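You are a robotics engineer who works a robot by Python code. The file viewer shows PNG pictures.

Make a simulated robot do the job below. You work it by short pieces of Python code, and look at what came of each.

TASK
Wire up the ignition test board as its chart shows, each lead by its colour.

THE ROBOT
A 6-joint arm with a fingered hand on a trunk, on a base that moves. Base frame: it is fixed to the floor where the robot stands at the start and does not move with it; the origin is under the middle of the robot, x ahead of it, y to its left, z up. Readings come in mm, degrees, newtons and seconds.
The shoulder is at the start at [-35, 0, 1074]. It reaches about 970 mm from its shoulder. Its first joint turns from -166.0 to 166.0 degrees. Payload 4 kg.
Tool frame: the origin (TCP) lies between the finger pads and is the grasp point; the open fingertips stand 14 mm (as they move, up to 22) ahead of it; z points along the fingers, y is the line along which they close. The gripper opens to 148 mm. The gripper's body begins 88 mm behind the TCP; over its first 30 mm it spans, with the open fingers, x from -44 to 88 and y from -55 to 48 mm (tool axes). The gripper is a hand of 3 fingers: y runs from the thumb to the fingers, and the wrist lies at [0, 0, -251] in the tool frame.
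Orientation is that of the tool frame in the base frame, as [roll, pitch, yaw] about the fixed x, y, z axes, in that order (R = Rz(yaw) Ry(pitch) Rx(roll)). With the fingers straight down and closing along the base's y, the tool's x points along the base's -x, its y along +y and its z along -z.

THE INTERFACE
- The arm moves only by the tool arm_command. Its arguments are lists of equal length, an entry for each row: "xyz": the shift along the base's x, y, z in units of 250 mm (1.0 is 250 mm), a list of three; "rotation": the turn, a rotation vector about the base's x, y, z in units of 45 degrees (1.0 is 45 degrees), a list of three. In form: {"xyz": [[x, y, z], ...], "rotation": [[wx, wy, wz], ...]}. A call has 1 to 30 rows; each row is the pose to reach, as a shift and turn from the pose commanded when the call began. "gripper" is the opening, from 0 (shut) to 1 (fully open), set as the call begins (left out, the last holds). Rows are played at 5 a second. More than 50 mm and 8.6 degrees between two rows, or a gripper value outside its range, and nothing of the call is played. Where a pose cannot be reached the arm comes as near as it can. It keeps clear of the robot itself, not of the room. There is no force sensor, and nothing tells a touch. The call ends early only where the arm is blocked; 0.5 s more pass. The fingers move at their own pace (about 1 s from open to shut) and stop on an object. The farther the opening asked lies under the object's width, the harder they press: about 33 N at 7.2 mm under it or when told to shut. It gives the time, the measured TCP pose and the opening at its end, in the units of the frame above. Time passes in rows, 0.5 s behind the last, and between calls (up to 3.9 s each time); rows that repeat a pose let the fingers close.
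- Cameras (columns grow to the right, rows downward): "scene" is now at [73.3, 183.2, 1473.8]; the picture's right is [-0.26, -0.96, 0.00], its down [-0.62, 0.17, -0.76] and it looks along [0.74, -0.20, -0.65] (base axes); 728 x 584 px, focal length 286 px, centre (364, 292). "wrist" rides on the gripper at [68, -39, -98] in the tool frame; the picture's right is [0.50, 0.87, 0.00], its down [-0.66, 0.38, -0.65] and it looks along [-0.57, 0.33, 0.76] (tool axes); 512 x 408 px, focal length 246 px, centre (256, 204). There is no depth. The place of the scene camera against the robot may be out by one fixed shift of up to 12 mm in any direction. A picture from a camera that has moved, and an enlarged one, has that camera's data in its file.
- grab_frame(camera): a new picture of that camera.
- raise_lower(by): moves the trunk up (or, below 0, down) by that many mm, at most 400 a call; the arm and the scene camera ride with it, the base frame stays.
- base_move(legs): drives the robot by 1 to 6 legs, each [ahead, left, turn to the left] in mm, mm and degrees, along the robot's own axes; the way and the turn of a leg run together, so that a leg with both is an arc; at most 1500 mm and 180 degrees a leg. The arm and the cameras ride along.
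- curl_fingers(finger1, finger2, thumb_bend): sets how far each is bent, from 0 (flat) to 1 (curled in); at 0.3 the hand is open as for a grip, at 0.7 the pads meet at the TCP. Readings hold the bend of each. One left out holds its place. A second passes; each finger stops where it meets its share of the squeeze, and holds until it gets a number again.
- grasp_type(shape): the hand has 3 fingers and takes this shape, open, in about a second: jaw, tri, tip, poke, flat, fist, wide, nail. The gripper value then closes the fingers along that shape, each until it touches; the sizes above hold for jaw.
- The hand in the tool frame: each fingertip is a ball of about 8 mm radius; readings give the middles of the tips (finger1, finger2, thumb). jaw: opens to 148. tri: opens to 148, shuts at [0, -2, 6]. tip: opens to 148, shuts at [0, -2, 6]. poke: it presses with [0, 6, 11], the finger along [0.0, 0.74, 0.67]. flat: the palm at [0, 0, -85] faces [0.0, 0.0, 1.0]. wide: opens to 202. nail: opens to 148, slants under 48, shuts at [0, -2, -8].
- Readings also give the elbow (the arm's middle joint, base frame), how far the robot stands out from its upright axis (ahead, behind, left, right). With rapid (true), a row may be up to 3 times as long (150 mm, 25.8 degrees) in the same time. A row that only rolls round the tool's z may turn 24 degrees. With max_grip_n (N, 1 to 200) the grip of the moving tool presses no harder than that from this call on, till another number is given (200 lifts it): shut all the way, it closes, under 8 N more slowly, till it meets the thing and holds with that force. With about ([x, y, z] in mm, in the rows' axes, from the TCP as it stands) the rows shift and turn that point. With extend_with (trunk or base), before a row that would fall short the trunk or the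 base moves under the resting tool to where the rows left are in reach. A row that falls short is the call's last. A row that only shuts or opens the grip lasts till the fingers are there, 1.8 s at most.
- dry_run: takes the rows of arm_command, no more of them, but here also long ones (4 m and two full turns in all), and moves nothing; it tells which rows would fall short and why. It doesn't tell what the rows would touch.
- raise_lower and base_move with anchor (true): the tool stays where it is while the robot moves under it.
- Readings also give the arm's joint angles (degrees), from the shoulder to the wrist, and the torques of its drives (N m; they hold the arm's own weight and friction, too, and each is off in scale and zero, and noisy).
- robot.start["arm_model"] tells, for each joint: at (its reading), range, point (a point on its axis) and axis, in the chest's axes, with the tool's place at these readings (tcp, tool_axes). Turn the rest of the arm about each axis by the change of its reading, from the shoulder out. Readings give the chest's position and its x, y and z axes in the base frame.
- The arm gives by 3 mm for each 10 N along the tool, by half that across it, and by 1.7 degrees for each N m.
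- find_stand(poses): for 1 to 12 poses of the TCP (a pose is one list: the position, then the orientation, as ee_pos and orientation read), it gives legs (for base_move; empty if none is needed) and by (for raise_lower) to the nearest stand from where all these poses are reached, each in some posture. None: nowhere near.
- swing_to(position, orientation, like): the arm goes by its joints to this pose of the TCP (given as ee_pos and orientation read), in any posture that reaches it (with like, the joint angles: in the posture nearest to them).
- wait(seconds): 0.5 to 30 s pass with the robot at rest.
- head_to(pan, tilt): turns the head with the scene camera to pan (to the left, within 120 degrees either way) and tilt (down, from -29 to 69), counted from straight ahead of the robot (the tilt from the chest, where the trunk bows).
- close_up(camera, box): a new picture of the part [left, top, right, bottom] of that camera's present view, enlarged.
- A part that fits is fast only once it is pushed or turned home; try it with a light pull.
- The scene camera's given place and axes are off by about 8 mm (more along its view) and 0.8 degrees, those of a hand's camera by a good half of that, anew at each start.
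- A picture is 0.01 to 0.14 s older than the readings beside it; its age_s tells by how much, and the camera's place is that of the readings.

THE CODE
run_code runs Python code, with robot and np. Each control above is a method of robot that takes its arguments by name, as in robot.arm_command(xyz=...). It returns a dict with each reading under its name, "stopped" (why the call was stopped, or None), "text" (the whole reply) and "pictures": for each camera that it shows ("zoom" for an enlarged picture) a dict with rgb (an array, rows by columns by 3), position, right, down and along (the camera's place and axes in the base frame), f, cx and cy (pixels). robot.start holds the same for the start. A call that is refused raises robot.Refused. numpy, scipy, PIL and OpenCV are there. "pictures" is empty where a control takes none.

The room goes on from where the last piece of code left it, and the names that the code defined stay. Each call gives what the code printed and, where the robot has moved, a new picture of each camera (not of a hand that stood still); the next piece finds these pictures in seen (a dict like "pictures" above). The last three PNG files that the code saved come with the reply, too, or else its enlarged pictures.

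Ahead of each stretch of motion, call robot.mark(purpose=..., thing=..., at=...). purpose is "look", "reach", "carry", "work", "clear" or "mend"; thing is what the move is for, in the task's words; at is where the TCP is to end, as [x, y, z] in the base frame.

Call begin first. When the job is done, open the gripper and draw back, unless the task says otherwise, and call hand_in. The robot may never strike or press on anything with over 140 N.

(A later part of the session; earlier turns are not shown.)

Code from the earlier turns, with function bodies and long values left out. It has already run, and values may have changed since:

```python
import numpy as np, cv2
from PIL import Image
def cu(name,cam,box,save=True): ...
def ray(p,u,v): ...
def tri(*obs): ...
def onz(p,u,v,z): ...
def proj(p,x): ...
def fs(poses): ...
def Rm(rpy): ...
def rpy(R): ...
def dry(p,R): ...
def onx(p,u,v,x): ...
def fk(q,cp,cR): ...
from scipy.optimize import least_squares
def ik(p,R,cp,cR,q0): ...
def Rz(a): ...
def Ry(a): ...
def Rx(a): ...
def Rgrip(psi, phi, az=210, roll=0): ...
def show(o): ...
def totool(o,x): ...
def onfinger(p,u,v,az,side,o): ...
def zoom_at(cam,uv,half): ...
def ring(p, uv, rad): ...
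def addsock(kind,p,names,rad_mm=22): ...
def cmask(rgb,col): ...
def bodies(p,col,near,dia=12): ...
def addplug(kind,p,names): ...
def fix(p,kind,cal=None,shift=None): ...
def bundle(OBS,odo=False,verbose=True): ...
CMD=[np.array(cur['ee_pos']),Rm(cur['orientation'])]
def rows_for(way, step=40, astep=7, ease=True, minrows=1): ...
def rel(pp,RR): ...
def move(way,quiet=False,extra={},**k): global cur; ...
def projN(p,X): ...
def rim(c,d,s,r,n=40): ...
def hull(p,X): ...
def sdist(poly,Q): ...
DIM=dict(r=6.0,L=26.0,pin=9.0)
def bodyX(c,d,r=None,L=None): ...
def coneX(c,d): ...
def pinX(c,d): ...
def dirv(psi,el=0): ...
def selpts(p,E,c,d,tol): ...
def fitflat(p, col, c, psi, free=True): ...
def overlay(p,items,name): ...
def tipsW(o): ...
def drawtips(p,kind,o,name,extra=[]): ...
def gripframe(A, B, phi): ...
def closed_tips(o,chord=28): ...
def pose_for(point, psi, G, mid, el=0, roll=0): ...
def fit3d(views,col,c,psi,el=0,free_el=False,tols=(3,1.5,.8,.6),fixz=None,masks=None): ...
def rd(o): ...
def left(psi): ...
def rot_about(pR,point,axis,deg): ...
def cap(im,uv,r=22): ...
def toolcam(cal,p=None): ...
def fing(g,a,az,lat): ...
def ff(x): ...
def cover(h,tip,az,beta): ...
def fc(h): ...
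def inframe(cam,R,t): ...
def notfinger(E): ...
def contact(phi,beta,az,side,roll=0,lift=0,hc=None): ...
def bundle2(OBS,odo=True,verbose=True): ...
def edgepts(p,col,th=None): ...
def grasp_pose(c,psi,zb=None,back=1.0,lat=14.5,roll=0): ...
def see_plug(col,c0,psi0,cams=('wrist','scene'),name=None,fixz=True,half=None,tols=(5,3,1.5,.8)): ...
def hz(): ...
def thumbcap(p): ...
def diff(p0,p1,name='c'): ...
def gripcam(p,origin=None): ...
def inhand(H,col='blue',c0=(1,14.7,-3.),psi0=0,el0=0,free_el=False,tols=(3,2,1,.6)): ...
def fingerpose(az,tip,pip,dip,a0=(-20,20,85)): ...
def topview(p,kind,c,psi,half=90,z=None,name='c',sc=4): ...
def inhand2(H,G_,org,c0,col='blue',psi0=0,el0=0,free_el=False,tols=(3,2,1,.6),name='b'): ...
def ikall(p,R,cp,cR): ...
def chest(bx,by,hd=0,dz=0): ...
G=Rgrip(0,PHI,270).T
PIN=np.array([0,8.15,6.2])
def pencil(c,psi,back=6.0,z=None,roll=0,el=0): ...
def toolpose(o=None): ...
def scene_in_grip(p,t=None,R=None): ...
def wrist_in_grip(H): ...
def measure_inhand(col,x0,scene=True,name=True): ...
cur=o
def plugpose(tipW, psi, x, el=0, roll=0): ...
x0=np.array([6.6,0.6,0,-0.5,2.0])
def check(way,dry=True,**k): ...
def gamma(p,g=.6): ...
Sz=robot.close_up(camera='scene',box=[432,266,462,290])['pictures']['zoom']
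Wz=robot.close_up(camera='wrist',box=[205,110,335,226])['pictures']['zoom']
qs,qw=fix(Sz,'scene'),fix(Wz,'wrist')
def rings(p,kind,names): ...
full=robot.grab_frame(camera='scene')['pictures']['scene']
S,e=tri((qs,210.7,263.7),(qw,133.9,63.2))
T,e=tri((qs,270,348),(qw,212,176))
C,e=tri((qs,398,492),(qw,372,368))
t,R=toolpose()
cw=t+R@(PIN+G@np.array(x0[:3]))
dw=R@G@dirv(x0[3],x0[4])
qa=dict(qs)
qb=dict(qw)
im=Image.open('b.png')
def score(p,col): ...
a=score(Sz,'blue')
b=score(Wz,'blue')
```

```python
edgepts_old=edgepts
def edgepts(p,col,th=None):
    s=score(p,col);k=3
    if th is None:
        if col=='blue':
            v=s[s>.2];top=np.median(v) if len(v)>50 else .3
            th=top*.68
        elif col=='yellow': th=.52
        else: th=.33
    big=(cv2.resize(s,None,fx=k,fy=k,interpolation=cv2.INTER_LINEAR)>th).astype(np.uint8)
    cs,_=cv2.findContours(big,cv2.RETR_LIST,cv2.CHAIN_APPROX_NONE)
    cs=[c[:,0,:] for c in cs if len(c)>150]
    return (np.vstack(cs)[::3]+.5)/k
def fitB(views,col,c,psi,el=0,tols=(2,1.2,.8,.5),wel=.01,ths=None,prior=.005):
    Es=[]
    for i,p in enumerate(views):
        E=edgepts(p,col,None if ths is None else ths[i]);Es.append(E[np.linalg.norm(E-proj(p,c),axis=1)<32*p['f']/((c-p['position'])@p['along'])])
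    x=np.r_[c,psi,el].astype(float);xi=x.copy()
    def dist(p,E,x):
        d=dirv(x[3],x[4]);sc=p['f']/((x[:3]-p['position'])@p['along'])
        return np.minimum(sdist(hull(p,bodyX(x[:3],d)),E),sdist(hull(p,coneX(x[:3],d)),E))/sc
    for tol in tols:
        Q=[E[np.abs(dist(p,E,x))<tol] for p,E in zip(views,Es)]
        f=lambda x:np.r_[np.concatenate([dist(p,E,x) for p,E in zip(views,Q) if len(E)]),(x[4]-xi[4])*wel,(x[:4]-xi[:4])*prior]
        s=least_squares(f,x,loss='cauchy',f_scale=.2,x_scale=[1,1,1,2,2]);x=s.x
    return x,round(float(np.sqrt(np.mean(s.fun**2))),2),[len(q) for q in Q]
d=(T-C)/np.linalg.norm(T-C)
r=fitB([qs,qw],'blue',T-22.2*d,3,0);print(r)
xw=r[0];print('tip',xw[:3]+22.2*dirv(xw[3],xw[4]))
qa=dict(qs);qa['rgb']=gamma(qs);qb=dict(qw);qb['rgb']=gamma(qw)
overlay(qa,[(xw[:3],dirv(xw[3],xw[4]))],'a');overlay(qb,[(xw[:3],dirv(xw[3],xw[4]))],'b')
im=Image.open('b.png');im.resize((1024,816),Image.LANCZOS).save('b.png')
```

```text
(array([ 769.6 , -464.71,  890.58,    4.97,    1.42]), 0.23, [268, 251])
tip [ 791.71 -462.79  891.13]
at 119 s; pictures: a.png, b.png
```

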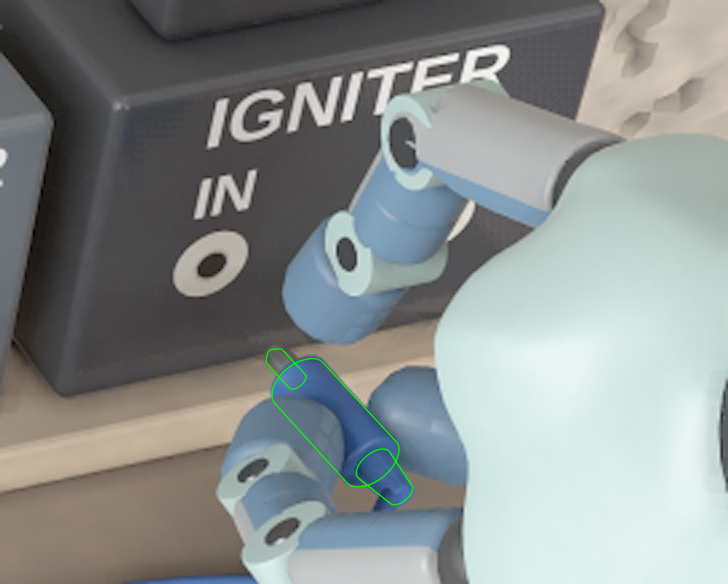

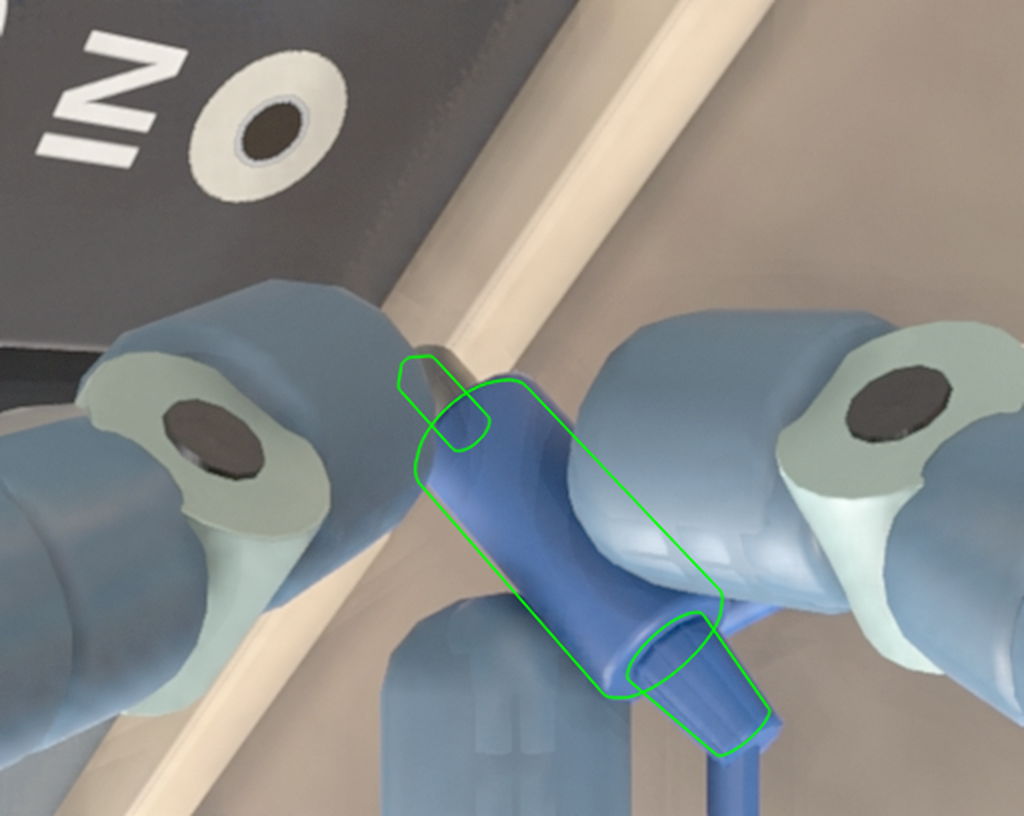

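```python
def fitC(views,col,c,psi,el=0,tols=(2,1.2,.8,.5,.4),ths=None,woff=.3,cone=10,prior=.005):
    # last view gets a free sideways shift of the camera (mm)
    Es=[]
    for i,p in enumerate(views):
        E=edgepts(p,col,None if ths is None else ths[i]);Es.append(E[np.linalg.norm(E-proj(p,c),axis=1)<32*p['f']/((c-p['position'])@p['along'])])
    x=np.r_[c,psi,el,0,0].astype(float);xi=x.copy()
    def cam(i,x):
        p=views[i]
        if i<len(views)-1 or len(views)==1: return p
        q=dict(p);q['position']=p['position']+x[5]*p['right']+x[6]*p['down'];return q
    def dist(i,E,x):
        p=cam(i,x);d=dirv(x[3],x[4]);sc=p['f']/((x[:3]-p['position'])@p['along'])
        cx=np.vstack([rim(x[:3],d,-13,3.9),rim(x[:3],d,-13-cone,2.6)])
        return np.minimum(sdist(hull(p,bodyX(x[:3],d)),E),sdist(hull(p,cx),E))/sc
    for tol in tols:
        Q=[E[np.abs(dist(i,E,x))<tol] for i,E in enumerate(Es)]
        f=lambda x:np.r_[np.concatenate([dist(i,E,x) for i,E in enumerate(Q) if len(E)]),(x[:5]-xi[:5])*prior,x[5:]*woff]
        s=least_squares(f,x,loss='cauchy',f_scale=.2,x_scale=[1,1,1,2,2,1,1]);x=s.x
    return x,round(float(np.sqrt(np.mean(s.fun**2))),2),[len(q) for q in Q],[cam(i,x) for i in range(len(views))]
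def ov2(cams,x,up=(1,2)):
    for q,n,k in zip(cams,'ab',up):
        q=dict(q);q['rgb']=gamma(q);overlay(q,[(x[:3],dirv(x[3],x[4]))],n)
        if k>1: im=Image.open(n+'.png');im.resize((im.width*k,im.height*k),Image.LANCZOS).save(n+'.png')
for ps,el in ((3,0),(1,0),(5,2)):
    r=fitC([qs,qw],'blue',T-22.2*d,ps,el,woff=.1);print(r[:3]);xw=r[0];print('tip',xw[:3]+22.2*dirv(xw[3],xw[4]))
ov2(r[3],xw)
```

```text
(array([ 768.12, -463.15,  892.49,    4.15,    0.18,   -1.71,    2.27]), 0.15, [264, 286])
tip [ 790.26 -461.55  892.56]
(array([ 768.12, -463.15,  892.49,    4.15,    0.18,   -1.71,    2.27]), 0.15, [264, 286])
tip [ 790.26 -461.55  892.56]
(array([ 768.12, -463.15,  892.49,    4.15,    0.18,   -1.71,    2.27]), 0.15, [264, 286])
tip [ 790.26 -461.55  892.56]
at 119 s; pictures: a.png, b.png
```

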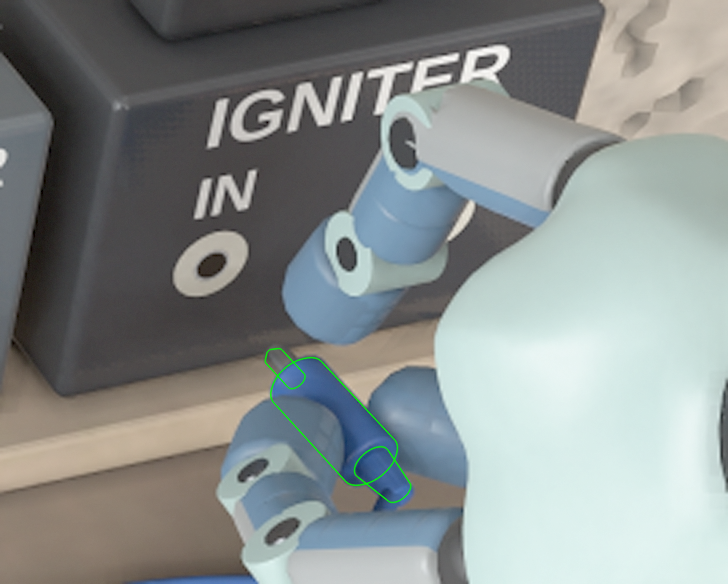

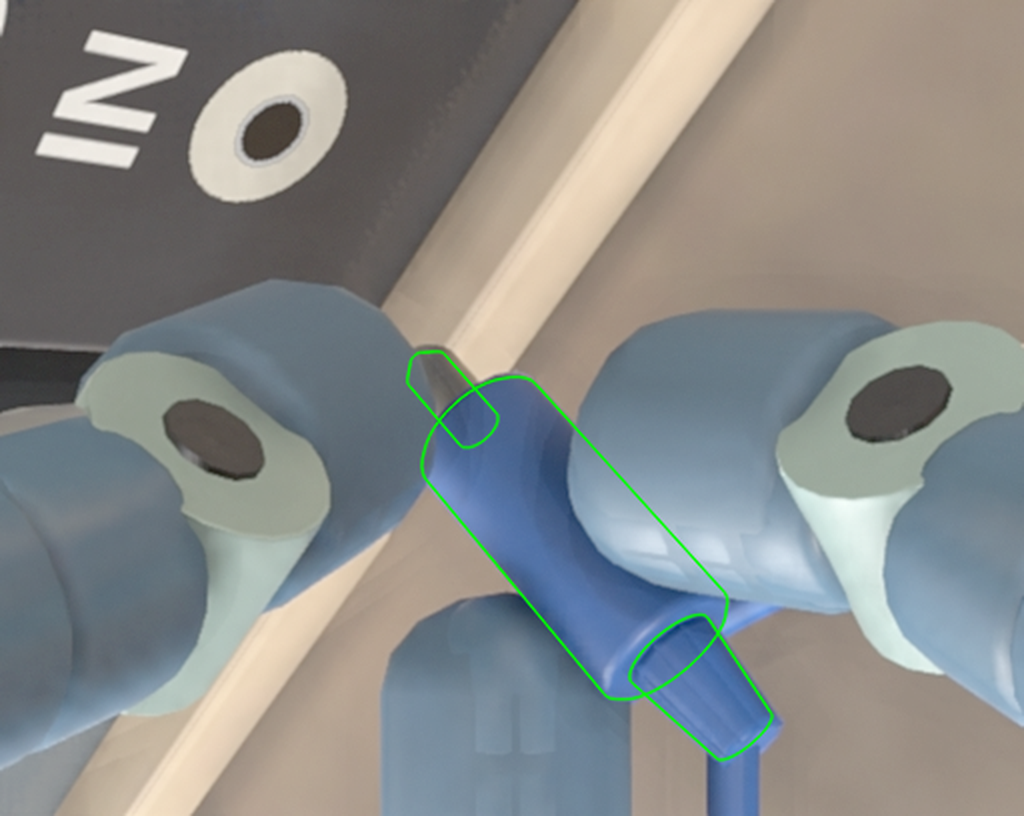

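```python
Tt=np.array([792,-463.3,890.7]);S_iin=S.copy()
p,R=rot_about((CMD[0],CMD[1]),Tt,[0,0,1],-3.4)
p=p+(S-[4,0,0]-Tt)
robot.mark(purpose='carry',thing='blue lead plug to IGNITER IN',at=[float(v) for v in p])
o=move([(p,R)],step=8)
def views(pt,hs=15,hw=60):
    fs_=fix(robot.grab_frame(camera='scene')['pictures']['scene'],'scene');fw=fix(robot.grab_frame(camera='wrist')['pictures']['wrist'],'wrist')
    a=fix(zoom_at('scene',proj(fs_,pt),hs),'scene');b=fix(zoom_at('wrist',proj(fw,pt),hw),'wrist')
    return a,b
def sv(a,b):
    Image.fromarray(gamma(a)).save('a.png');Image.fromarray(gamma(b)).resize((1024,816),Image.LANCZOS).save('b.png')
qs,qw=views(S-[20,0,0]);sv(qs,qw)
print(proj(qs,S),proj(qw,S)*2)
```

```text
t 119.8 pos [787.5, -466.4, 902.5] err [ 0.21  0.37 -0.07] aerr [ 0.28 -0.11  0.1 ] 
 q [28.1, 39.4, 0.0, 92.8, 117.3, 25.7, 48.6] tips [[11.3, 5.0, 5.4], [-14.3, 4.6, 4.5], [-0.3, -18.2, 6.6]] [0.68, 0.67, 0.64] base [130.3, -196.4, -0.2] chest [70.0, -198.9, 1079.1]
[315.06 231.52] [355.18 220.69]
at 120 s; pictures: scene, wrist, a.png, b.png
```

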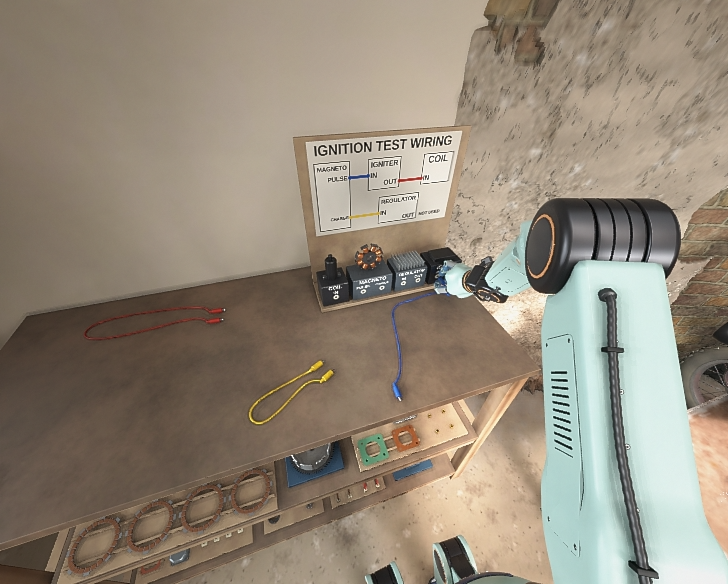

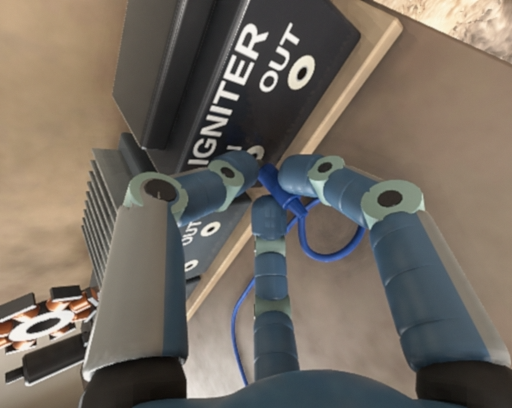

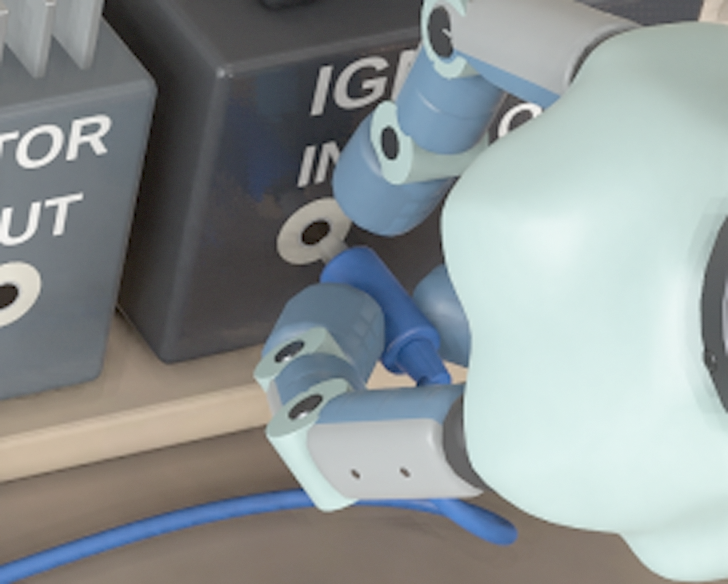

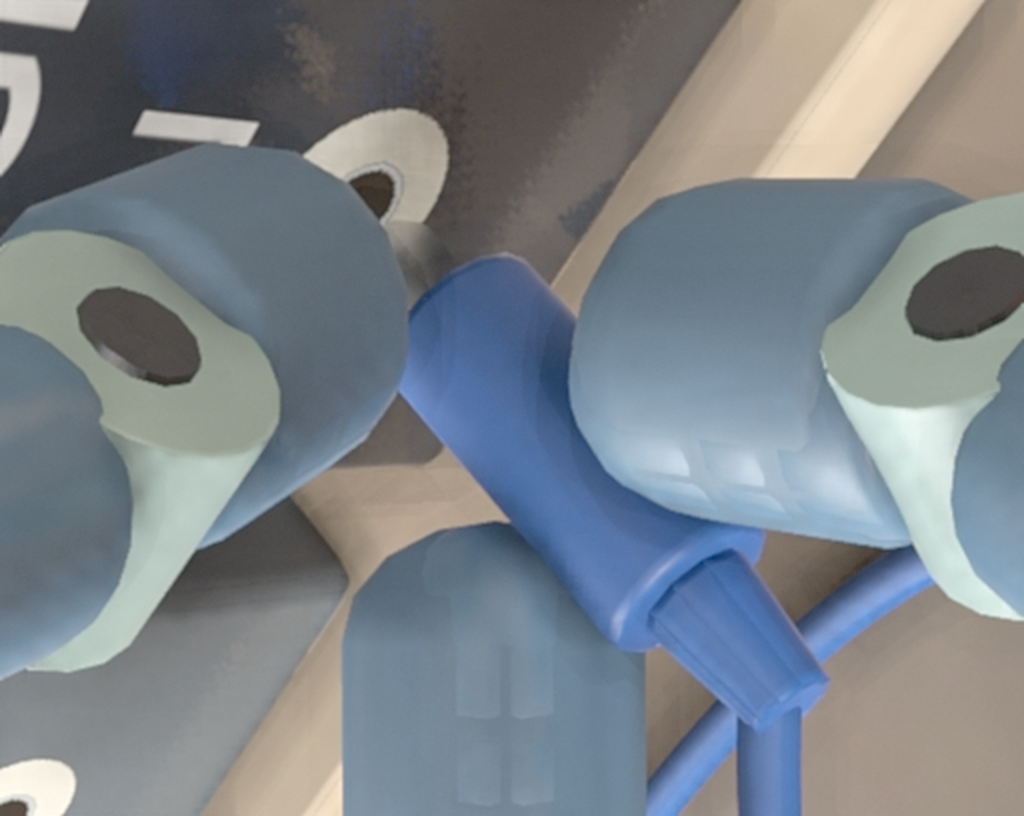

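```python
S2,e=tri((qs,316,232),(qw,181,100));print('sock',S2,e)
r=fitC([qs,qw],'blue',S2-[26,0,0],0.6,0.5,woff=1);print(r[:3]);xw=r[0];dd=dirv(xw[3],xw[4]);print('tip',xw[:3]+22.2*dd)
for q in r[3]:
    print([ (proj(q,xw[:3]+k*dd)).round(1) for k in (22.2,24,26,28)])
ov2(r[3],xw);print(cur['joint torques'])
```

```text
sock [ 821.95 -466.37  889.42] [0.1, 0.1]
(array([ 791.44, -463.1 ,  893.78,    0.89,    0.59,   -1.79,    5.23]), 0.27, [239, 381])
tip [ 813.64 -462.76  894.01]
[array([323.7, 241.4]), array([319.2, 236. ]), array([314.3, 230. ]), array([309.4, 224. ])]
[array([191.2, 119.2]), array([184.1, 111.2]), array([176.3, 102.4]), array([168.7,  93.6])]
[1.88, -27.82, 0.5, -5.34, 0.26, 0.36, -0.05]
at 120 s; pictures: a.png, b.png
```

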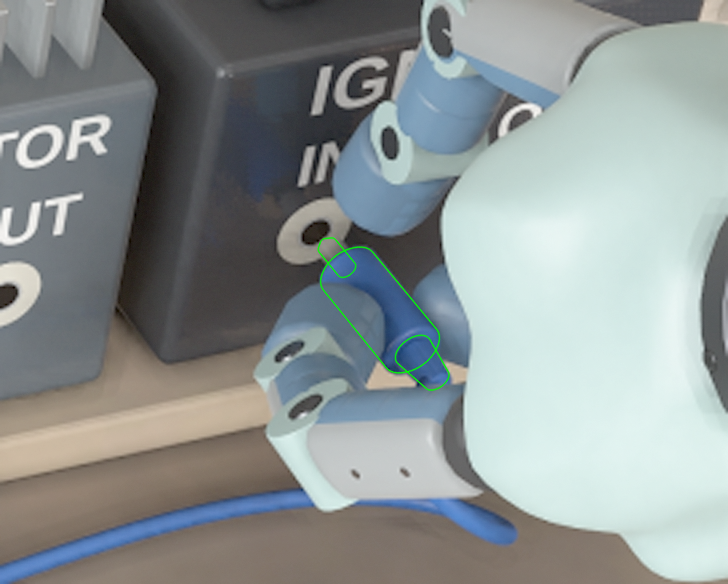

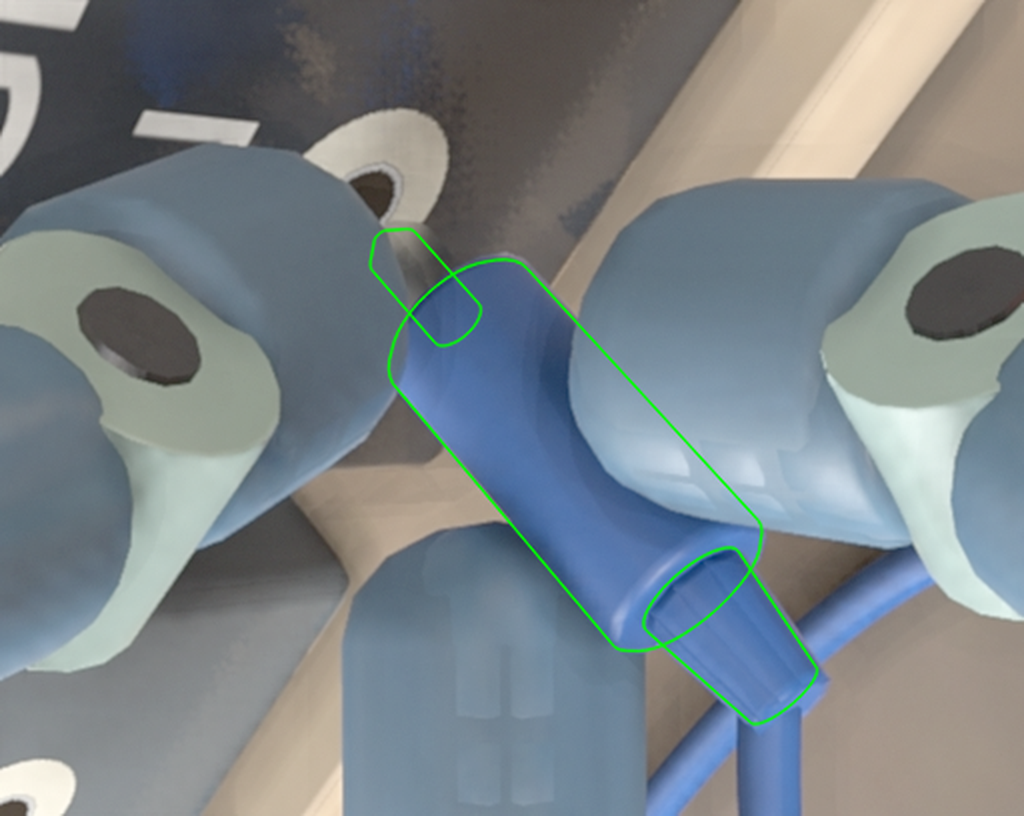

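```python
N=dirv(0.6)
p=CMD[0]+8.5*N
robot.mark(purpose='work',thing='push blue plug into IGNITER IN',at=[float(v) for v in p])
H0=hz();tq0=np.array(cur['joint torques'])
o=move([(p,CMD[1])],step=3)
print(np.array(cur['joint torques'])-tq0)
qs,qw=views(S-[15,0,0]);sv(qs,qw);H1=hz();diff(H0,H1)
```

```text
t 121.0 pos [793.4, -468.0, 902.9] err [-2.38 -1.32  0.33] aerr [ 0.19  0.09 -0.1 ] 
 q [27.7, 40.1, 0.0, 91.2, 115.9, 24.9, 50.3] tips [[11.3, 5.0, 5.4], [-13.0, 5.9, 6.2], [-0.3, -18.2, 6.6]] [0.68, 0.67, 0.64] base [130.2, -196.4, -0.2] chest [69.6, -198.9, 1079.1]
[-1.13 -0.35 -0.19 -1.57  0.04  0.19  0.05]
at 121 s; pictures: scene, wrist, a.png, b.png, c.png
```

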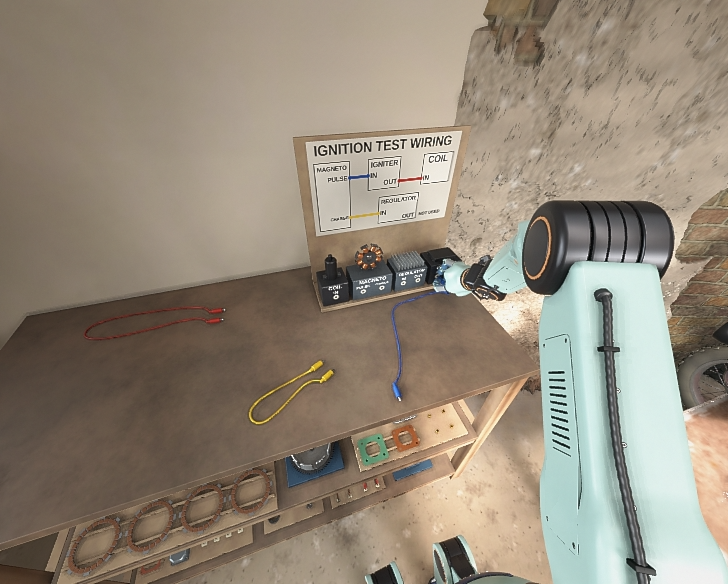

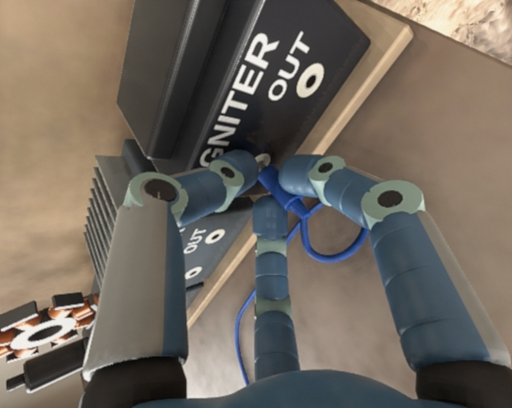

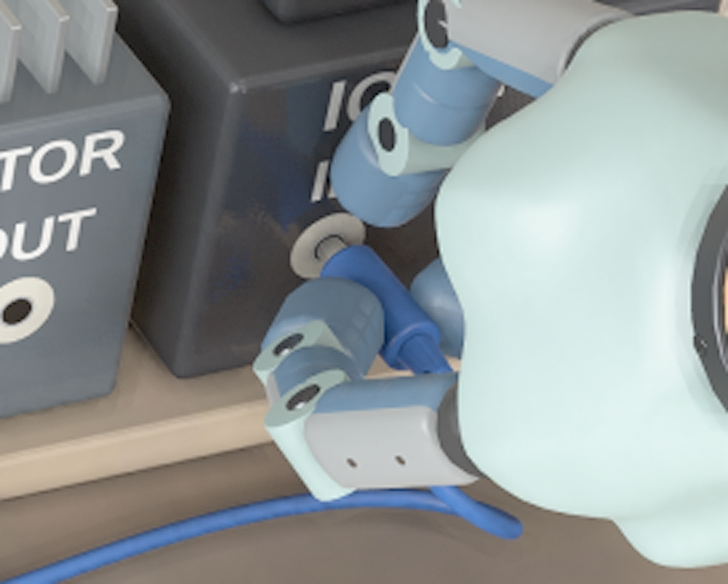

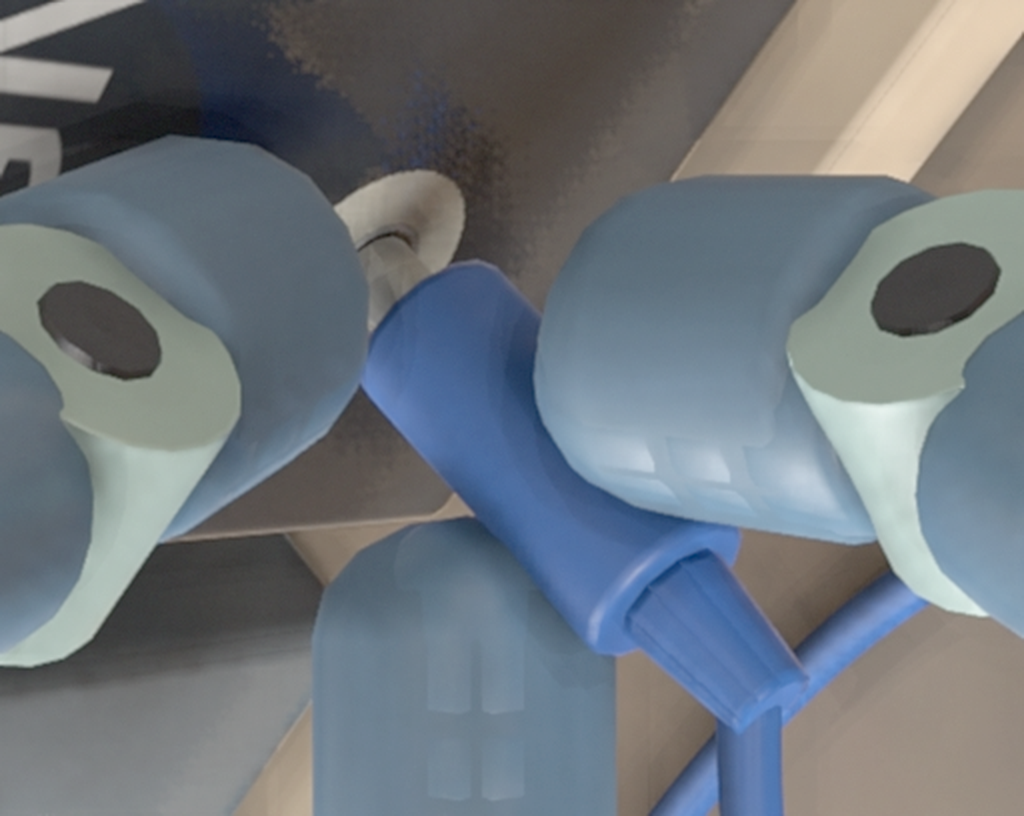

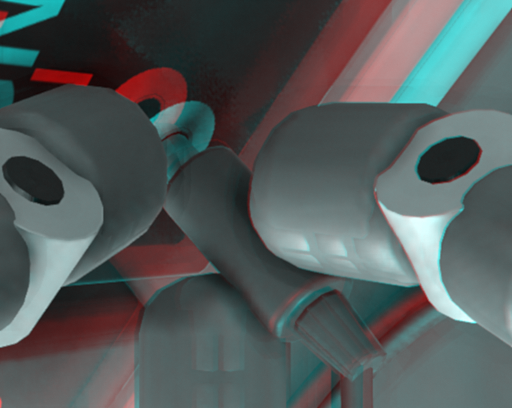

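```python
p=CMD[0]+5*N
robot.mark(purpose='work',thing='push blue plug into IGNITER IN',at=[float(v) for v in p])
o=move([(p,CMD[1])],step=2.5)
print(np.array(cur['joint torques'])-tq0)
qs,qw=views(S-[15,0,0]);sv(qs,qw);H2=hz();diff(H1,H2)
```

```text
t 122.2 pos [797.8, -468.8, 902.2] err [-2.98 -2.17 -0.37] aerr [ 0.08 -0.1   0.1 ] 
 q [27.6, 40.6, 0.0, 90.1, 115.3, 24.7, 51.1] tips [[12.0, 7.5, 6.4], [-12.0, 6.6, 6.7], [-0.8, -16.4, 5.2]] [0.67, 0.66, 0.64] base [130.2, -196.4, -0.2] chest [69.1, -198.9, 1079.0]
[-1.41 -1.98 -0.23 -2.08  0.26  0.53  0.  ]
at 122 s; pictures: scene, wrist, a.png, b.png, c.png
```

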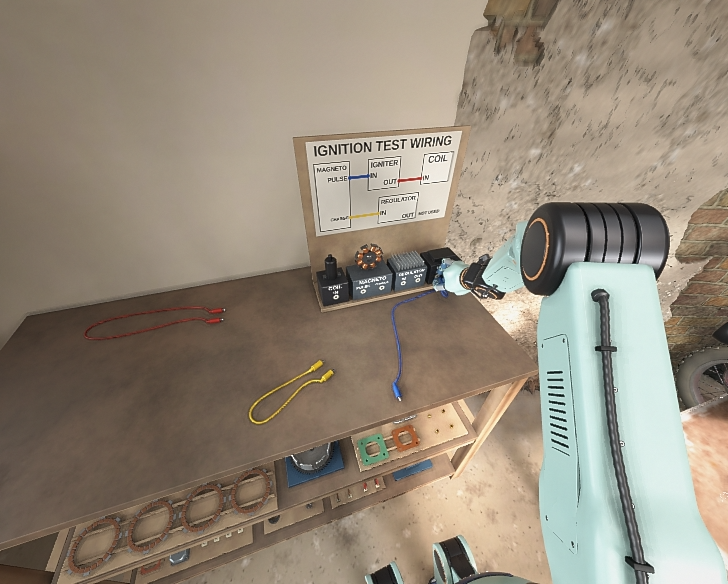

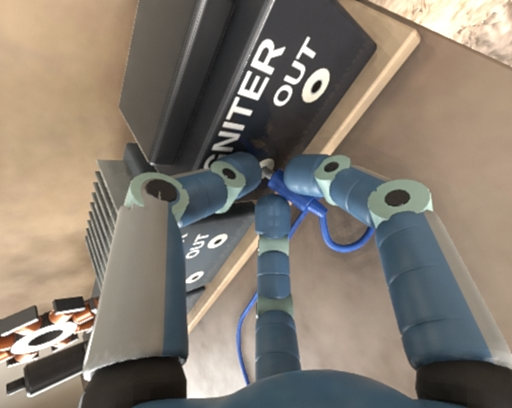

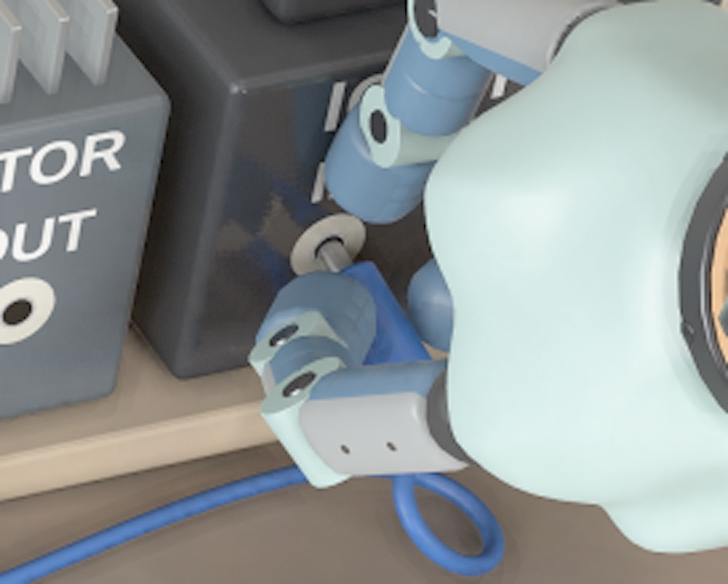

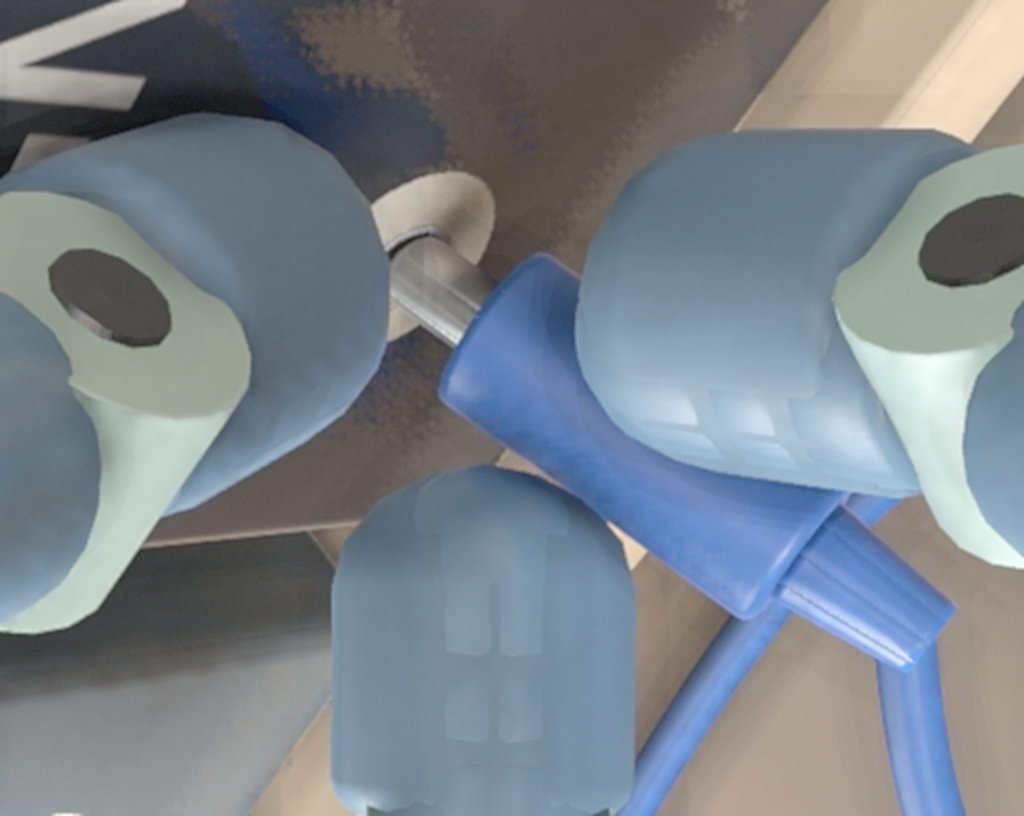

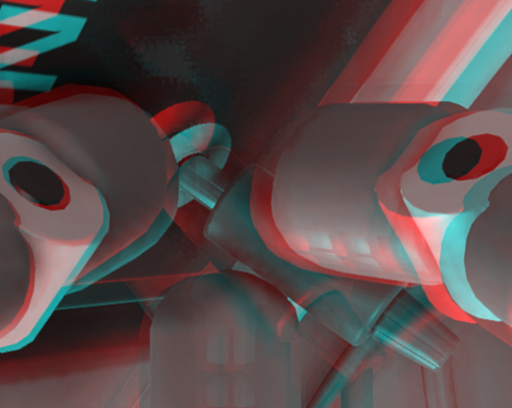

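```python
S3,e=tri((qs,328,246),(qw,205,129));print('sock',S3,e)
best=None
for el in (10,20,30):
  for ps in (0,8):
    try:
        r=fitC([qs,qw],'blue',S3-21*dirv(ps,el),ps,el,woff=3,tols=(4,3,2,1.2,.8,.5));xw=r[0];dd=dirv(xw[3],xw[4]);print(r[:3],'tip-S',xw[:3]+22.2*dd-S3)
        if best is None or sum(r[2])>sum(best[2]): best=r
    except Exception as e: print(e)
ov2(best[3],best[0]);print(tipsW(cur)-S3)
z=zoom_at('wrist',[262,170],22) ;Image.fromarray(gamma(z)).resize((1024,816),Image.LANCZOS).save('c.png')
```

```text
sock [ 820.89 -465.86  889.76] [0.8, 0.8]
(array([ 799.72, -465.87,  885.79,   -1.91,    8.4 ,   -0.93,   -0.01]), 0.3, [131, 226]) tip-S [ 0.77 -0.74 -0.73]
(array([ 800.96, -467.16,  884.01,    5.48,   19.12,   -0.98,    0.01]), 0.23, [127, 419]) tip-S [0.95 0.7  1.52]
(array([ 800.96, -467.16,  884.01,    5.48,   19.12,   -0.98,    0.01]), 0.23, [127, 419]) tip-S [0.95 0.7  1.52]
(array([ 800.96, -467.16,  884.01,    5.48,   19.12,   -0.98,    0.01]), 0.23, [127, 419]) tip-S [0.95 0.7  1.52]
(array([ 795.21, -458.51,  888.48,    3.91,   22.36,   -5.04,   10.42]), 1.6, [44, 424]) tip-S [-5.19  8.75  7.16]
(array([ 800.96, -467.16,  884.01,    5.48,   19.12,   -0.98,    0.01]), 0.23, [127, 419]) tip-S [0.95 0.7  1.52]
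[[-23.06 -14.94   2.57]
 [-21.11   8.99   3.16]
 [ -9.07  -2.84  22.43]]
at 122 s; pictures: a.png, b.png, c.png
```

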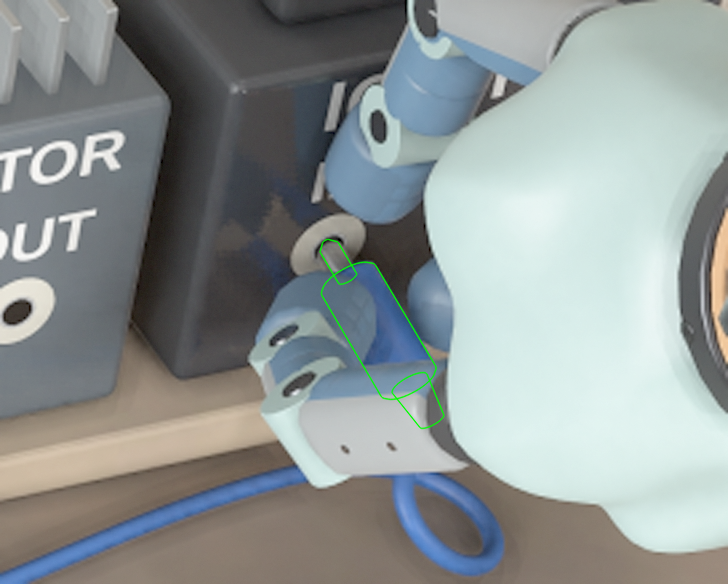

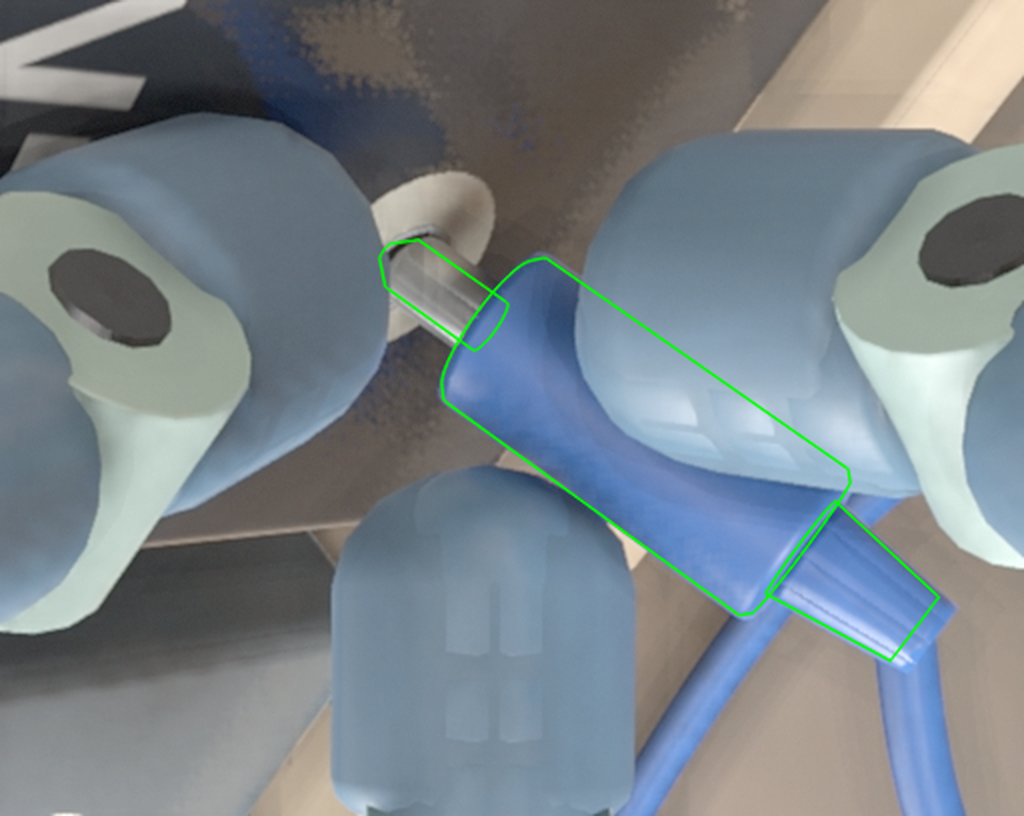

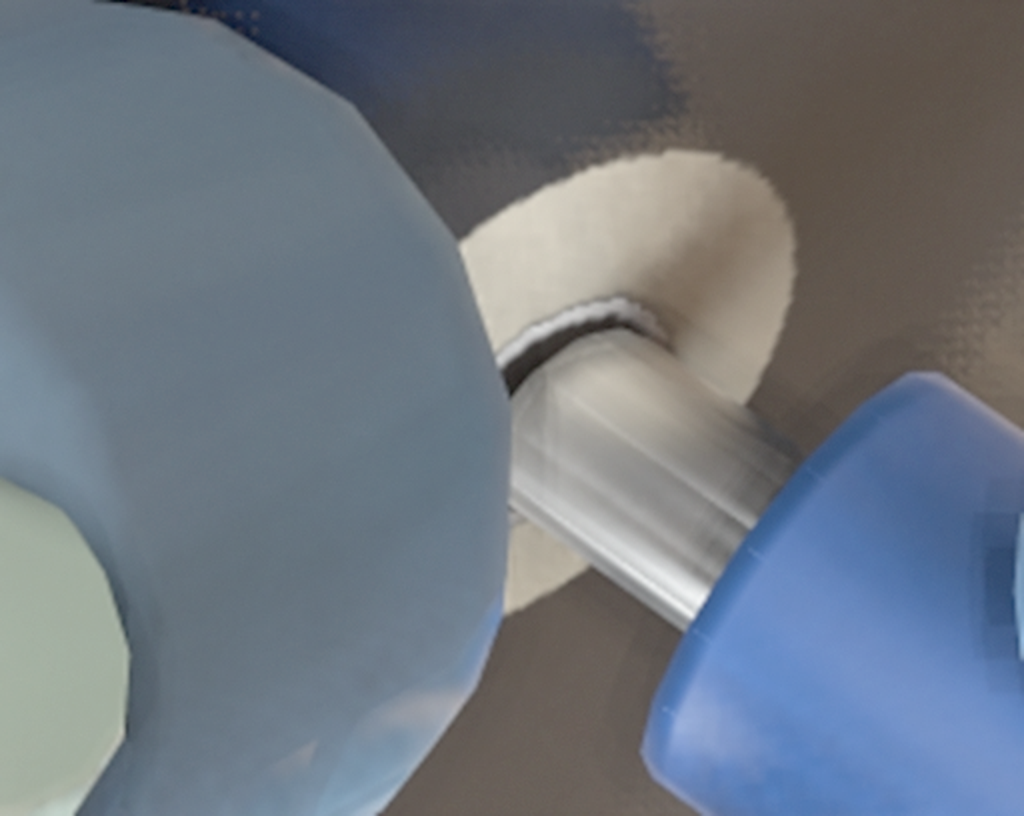

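```python
def jac(o=None,off=np.zeros(3)):
    o=o or cur;q=np.array(o['joint angles'],float);cp=np.array(o['chest position']);cR=np.array(o['chest axes']).T
    p0,R0=fk(q,cp,cR);Jm=[]
    for j in range(7):
        q2=q.copy();q2[j]+=.01;p,R=fk(q2,cp,cR);Jm.append(((p+R@off)-(p0+R0@off))/np.radians(.01)/1000)
    return np.array(Jm)
Jm=jac();print(Jm.round(3))
for dt in ([-1.13,-0.35,-0.19,-1.57,0.04,0.19,0.05],[-1.41,-1.98,-0.23,-2.08,0.26,0.53,0.]):
    w=np.array([1,.5,0,1,2,2,0]);F=np.linalg.lstsq(Jm*w[:,None],np.array(dt)*w,rcond=None)[0];print('force by hand',F,Jm@F)
print(cur['chest axes'],cur['elbow'],cur['text'])
```

```text
[[-0.27 -0.72  0.04]
 [-0.17  0.02 -0.74]
 [ 0.    0.    0.  ]
 [-0.35  0.14 -0.44]
 [ 0.04 -0.07  0.07]
 [ 0.1   0.19  0.13]
 [-0.    0.   -0.  ]]
force by hand [ 5.26 -0.55 -1.12] [-1.05 -0.08  0.   -1.45  0.2   0.3  -0.  ]
force by hand [4.54 0.18 1.14] [-1.28 -1.62  0.   -2.07  0.27  0.65 -0.  ]
[[0.9859, -0.0001, -0.1673], [0.0001, 1.0, 0.0], [0.1673, 0.0, 0.9859]] [377.6, -326.6, 1287.8] time: 122.2
ee_pos: [797.8, -468.8, 902.2]
orientation: [-126.9, 0.1, -92.8]
finger_gap: 12.4
shape: fingers
bend: [0.67, 0.66, 0.64]
fingertips: [[12.0, 7.5, 6.4], [-12.0, 6.6, 6.7], [-0.8, -16.4, 5.2]]
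joint angles: [27.6, 40.6, 0.0, 90.1, 115.3, 24.7, 51.1]
joint torques: [0.47, -29.8, 0.27, -7.42, 0.52, 0.89, -0.05]
elbow: [377.6, -326.6, 1287.8]
joints allow a turn about the tool's z of: [120.0, -220.0]
trunk travel left (down, up): [-226.0, 91.0]
robot x, y, heading: [130.2, -196.4, -0.2]
stands out: [689.0, 302.0, 356.0, 359.0]
chest position: [69.1, -198.9, 1079.0]
chest axes: [[0.9859, -0.0001, -0.1673], [0.0001, 1.0, 0.0], [0.1673, 0.0, 0.9859]]
head pan, tilt: [-17.9, 42.0]
at 122 s; pictures: none, as the robot has not moved
```

```python
R=CMD[1];p1=CMD[0]+[-14,0,-1];p2=CMD[0]+[-40,0,-6];p3=CMD[0]+[-75,0,-14]
robot.mark(purpose='mend',thing='blue plug: set down to grip anew',at=[float(v) for v in p3])
o=move([(p1,R),(p2,R),(p3,R)],step=10)
t,R_=toolpose();pw=t+R_@PIN
qs,qw=views(pw,hs=40,hw=110);sv(qs,qw);H3=hz();diff(H2,H3)
```

```text
t 124.5 pos [726.6, -467.5, 887.1] err [ 0.82 -0.87 -1.47] aerr [ 0.08 -0.    0.  ] 
 q [31.2, 35.9, 0.0, 104.9, 126.4, 32.1, 35.6] tips [[12.0, 7.5, 6.4], [-12.0, 6.6, 6.7], [0.2, -19.1, 6.5]] [0.67, 0.66, 0.64] base [130.3, -196.4, -0.2] chest [69.9, -198.9, 1079.1]
at 124 s; pictures: scene, wrist, a.png, b.png, c.png
```

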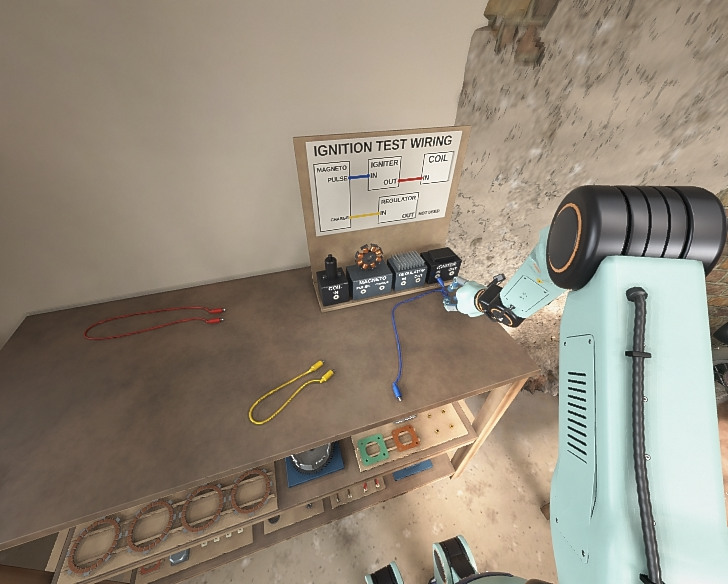

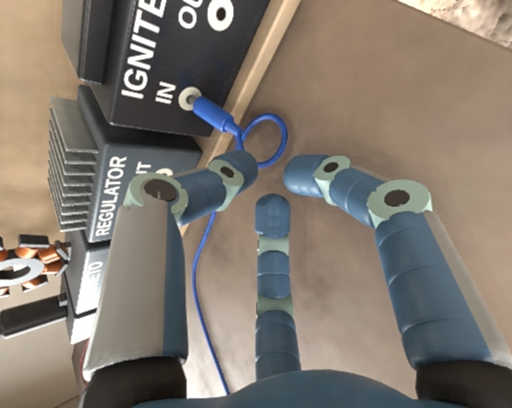

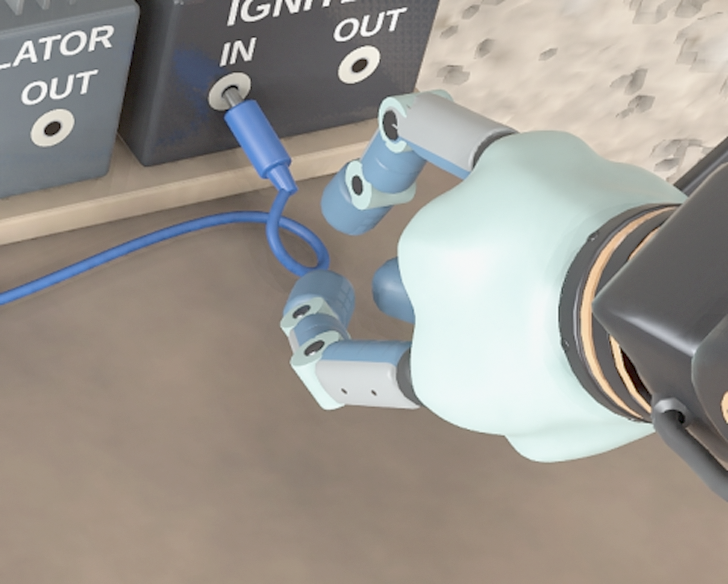

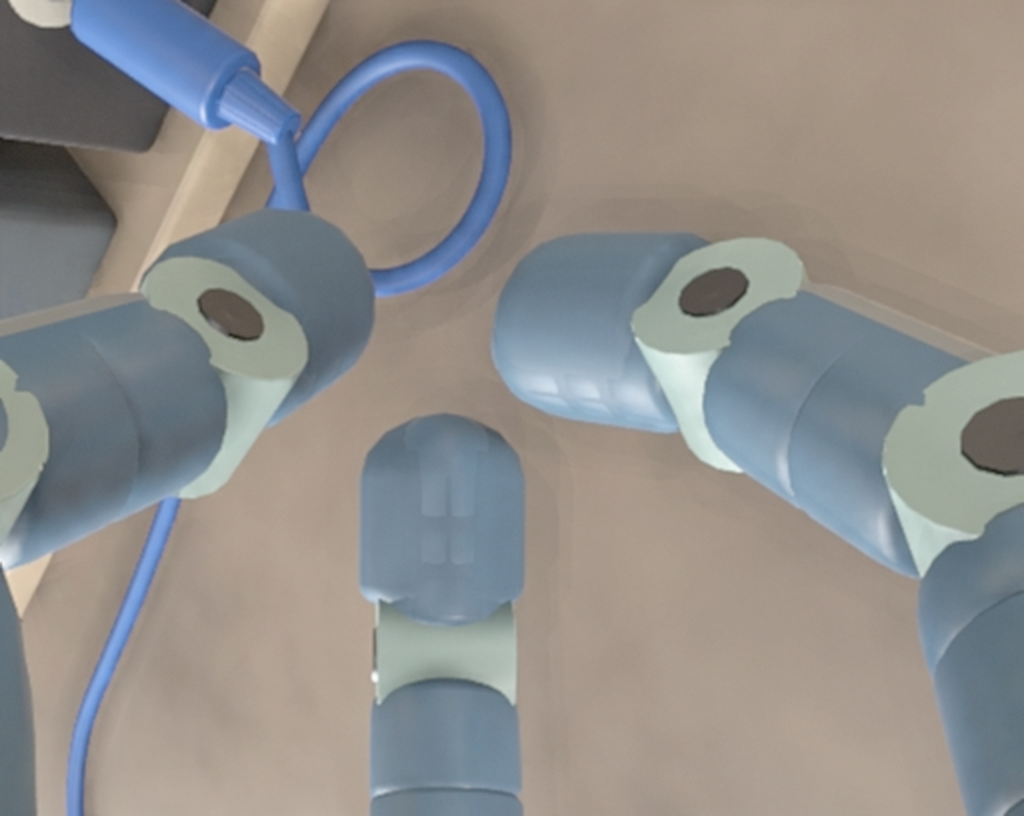

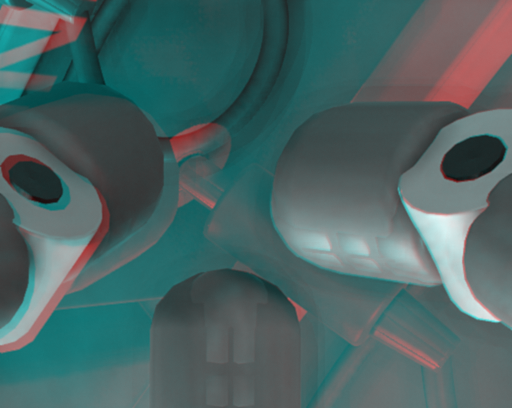

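```python
qs,qw=views(S-[18,0,4],hs=12,hw=42);sv(qs,qw)
for el in (10,18):
    r=fitC([qs,qw],'blue',S-21*dirv(2,el),2,el,woff=3,tols=(4,3,2,1.2,.8,.5));xw=r[0];dd=dirv(xw[3],xw[4]);print(r[:3],'tip-S',xw[:3]+22.2*dd-S)
q=dict(qw);q['rgb']=gamma(q);overlay(q,[(xw[:3],dd)],'c')
```

```text
(array([ 798.41, -465.04,  886.49,    5.76,   18.56,   -0.77,    3.02]), 0.33, [380, 686]) tip-S [-1.46  2.46  3.07]
(array([ 798.41, -465.04,  886.49,    5.76,   18.56,   -0.77,    3.02]), 0.33, [380, 686]) tip-S [-1.46  2.45  3.07]
at 124 s; pictures: a.png, b.png, c.png
```

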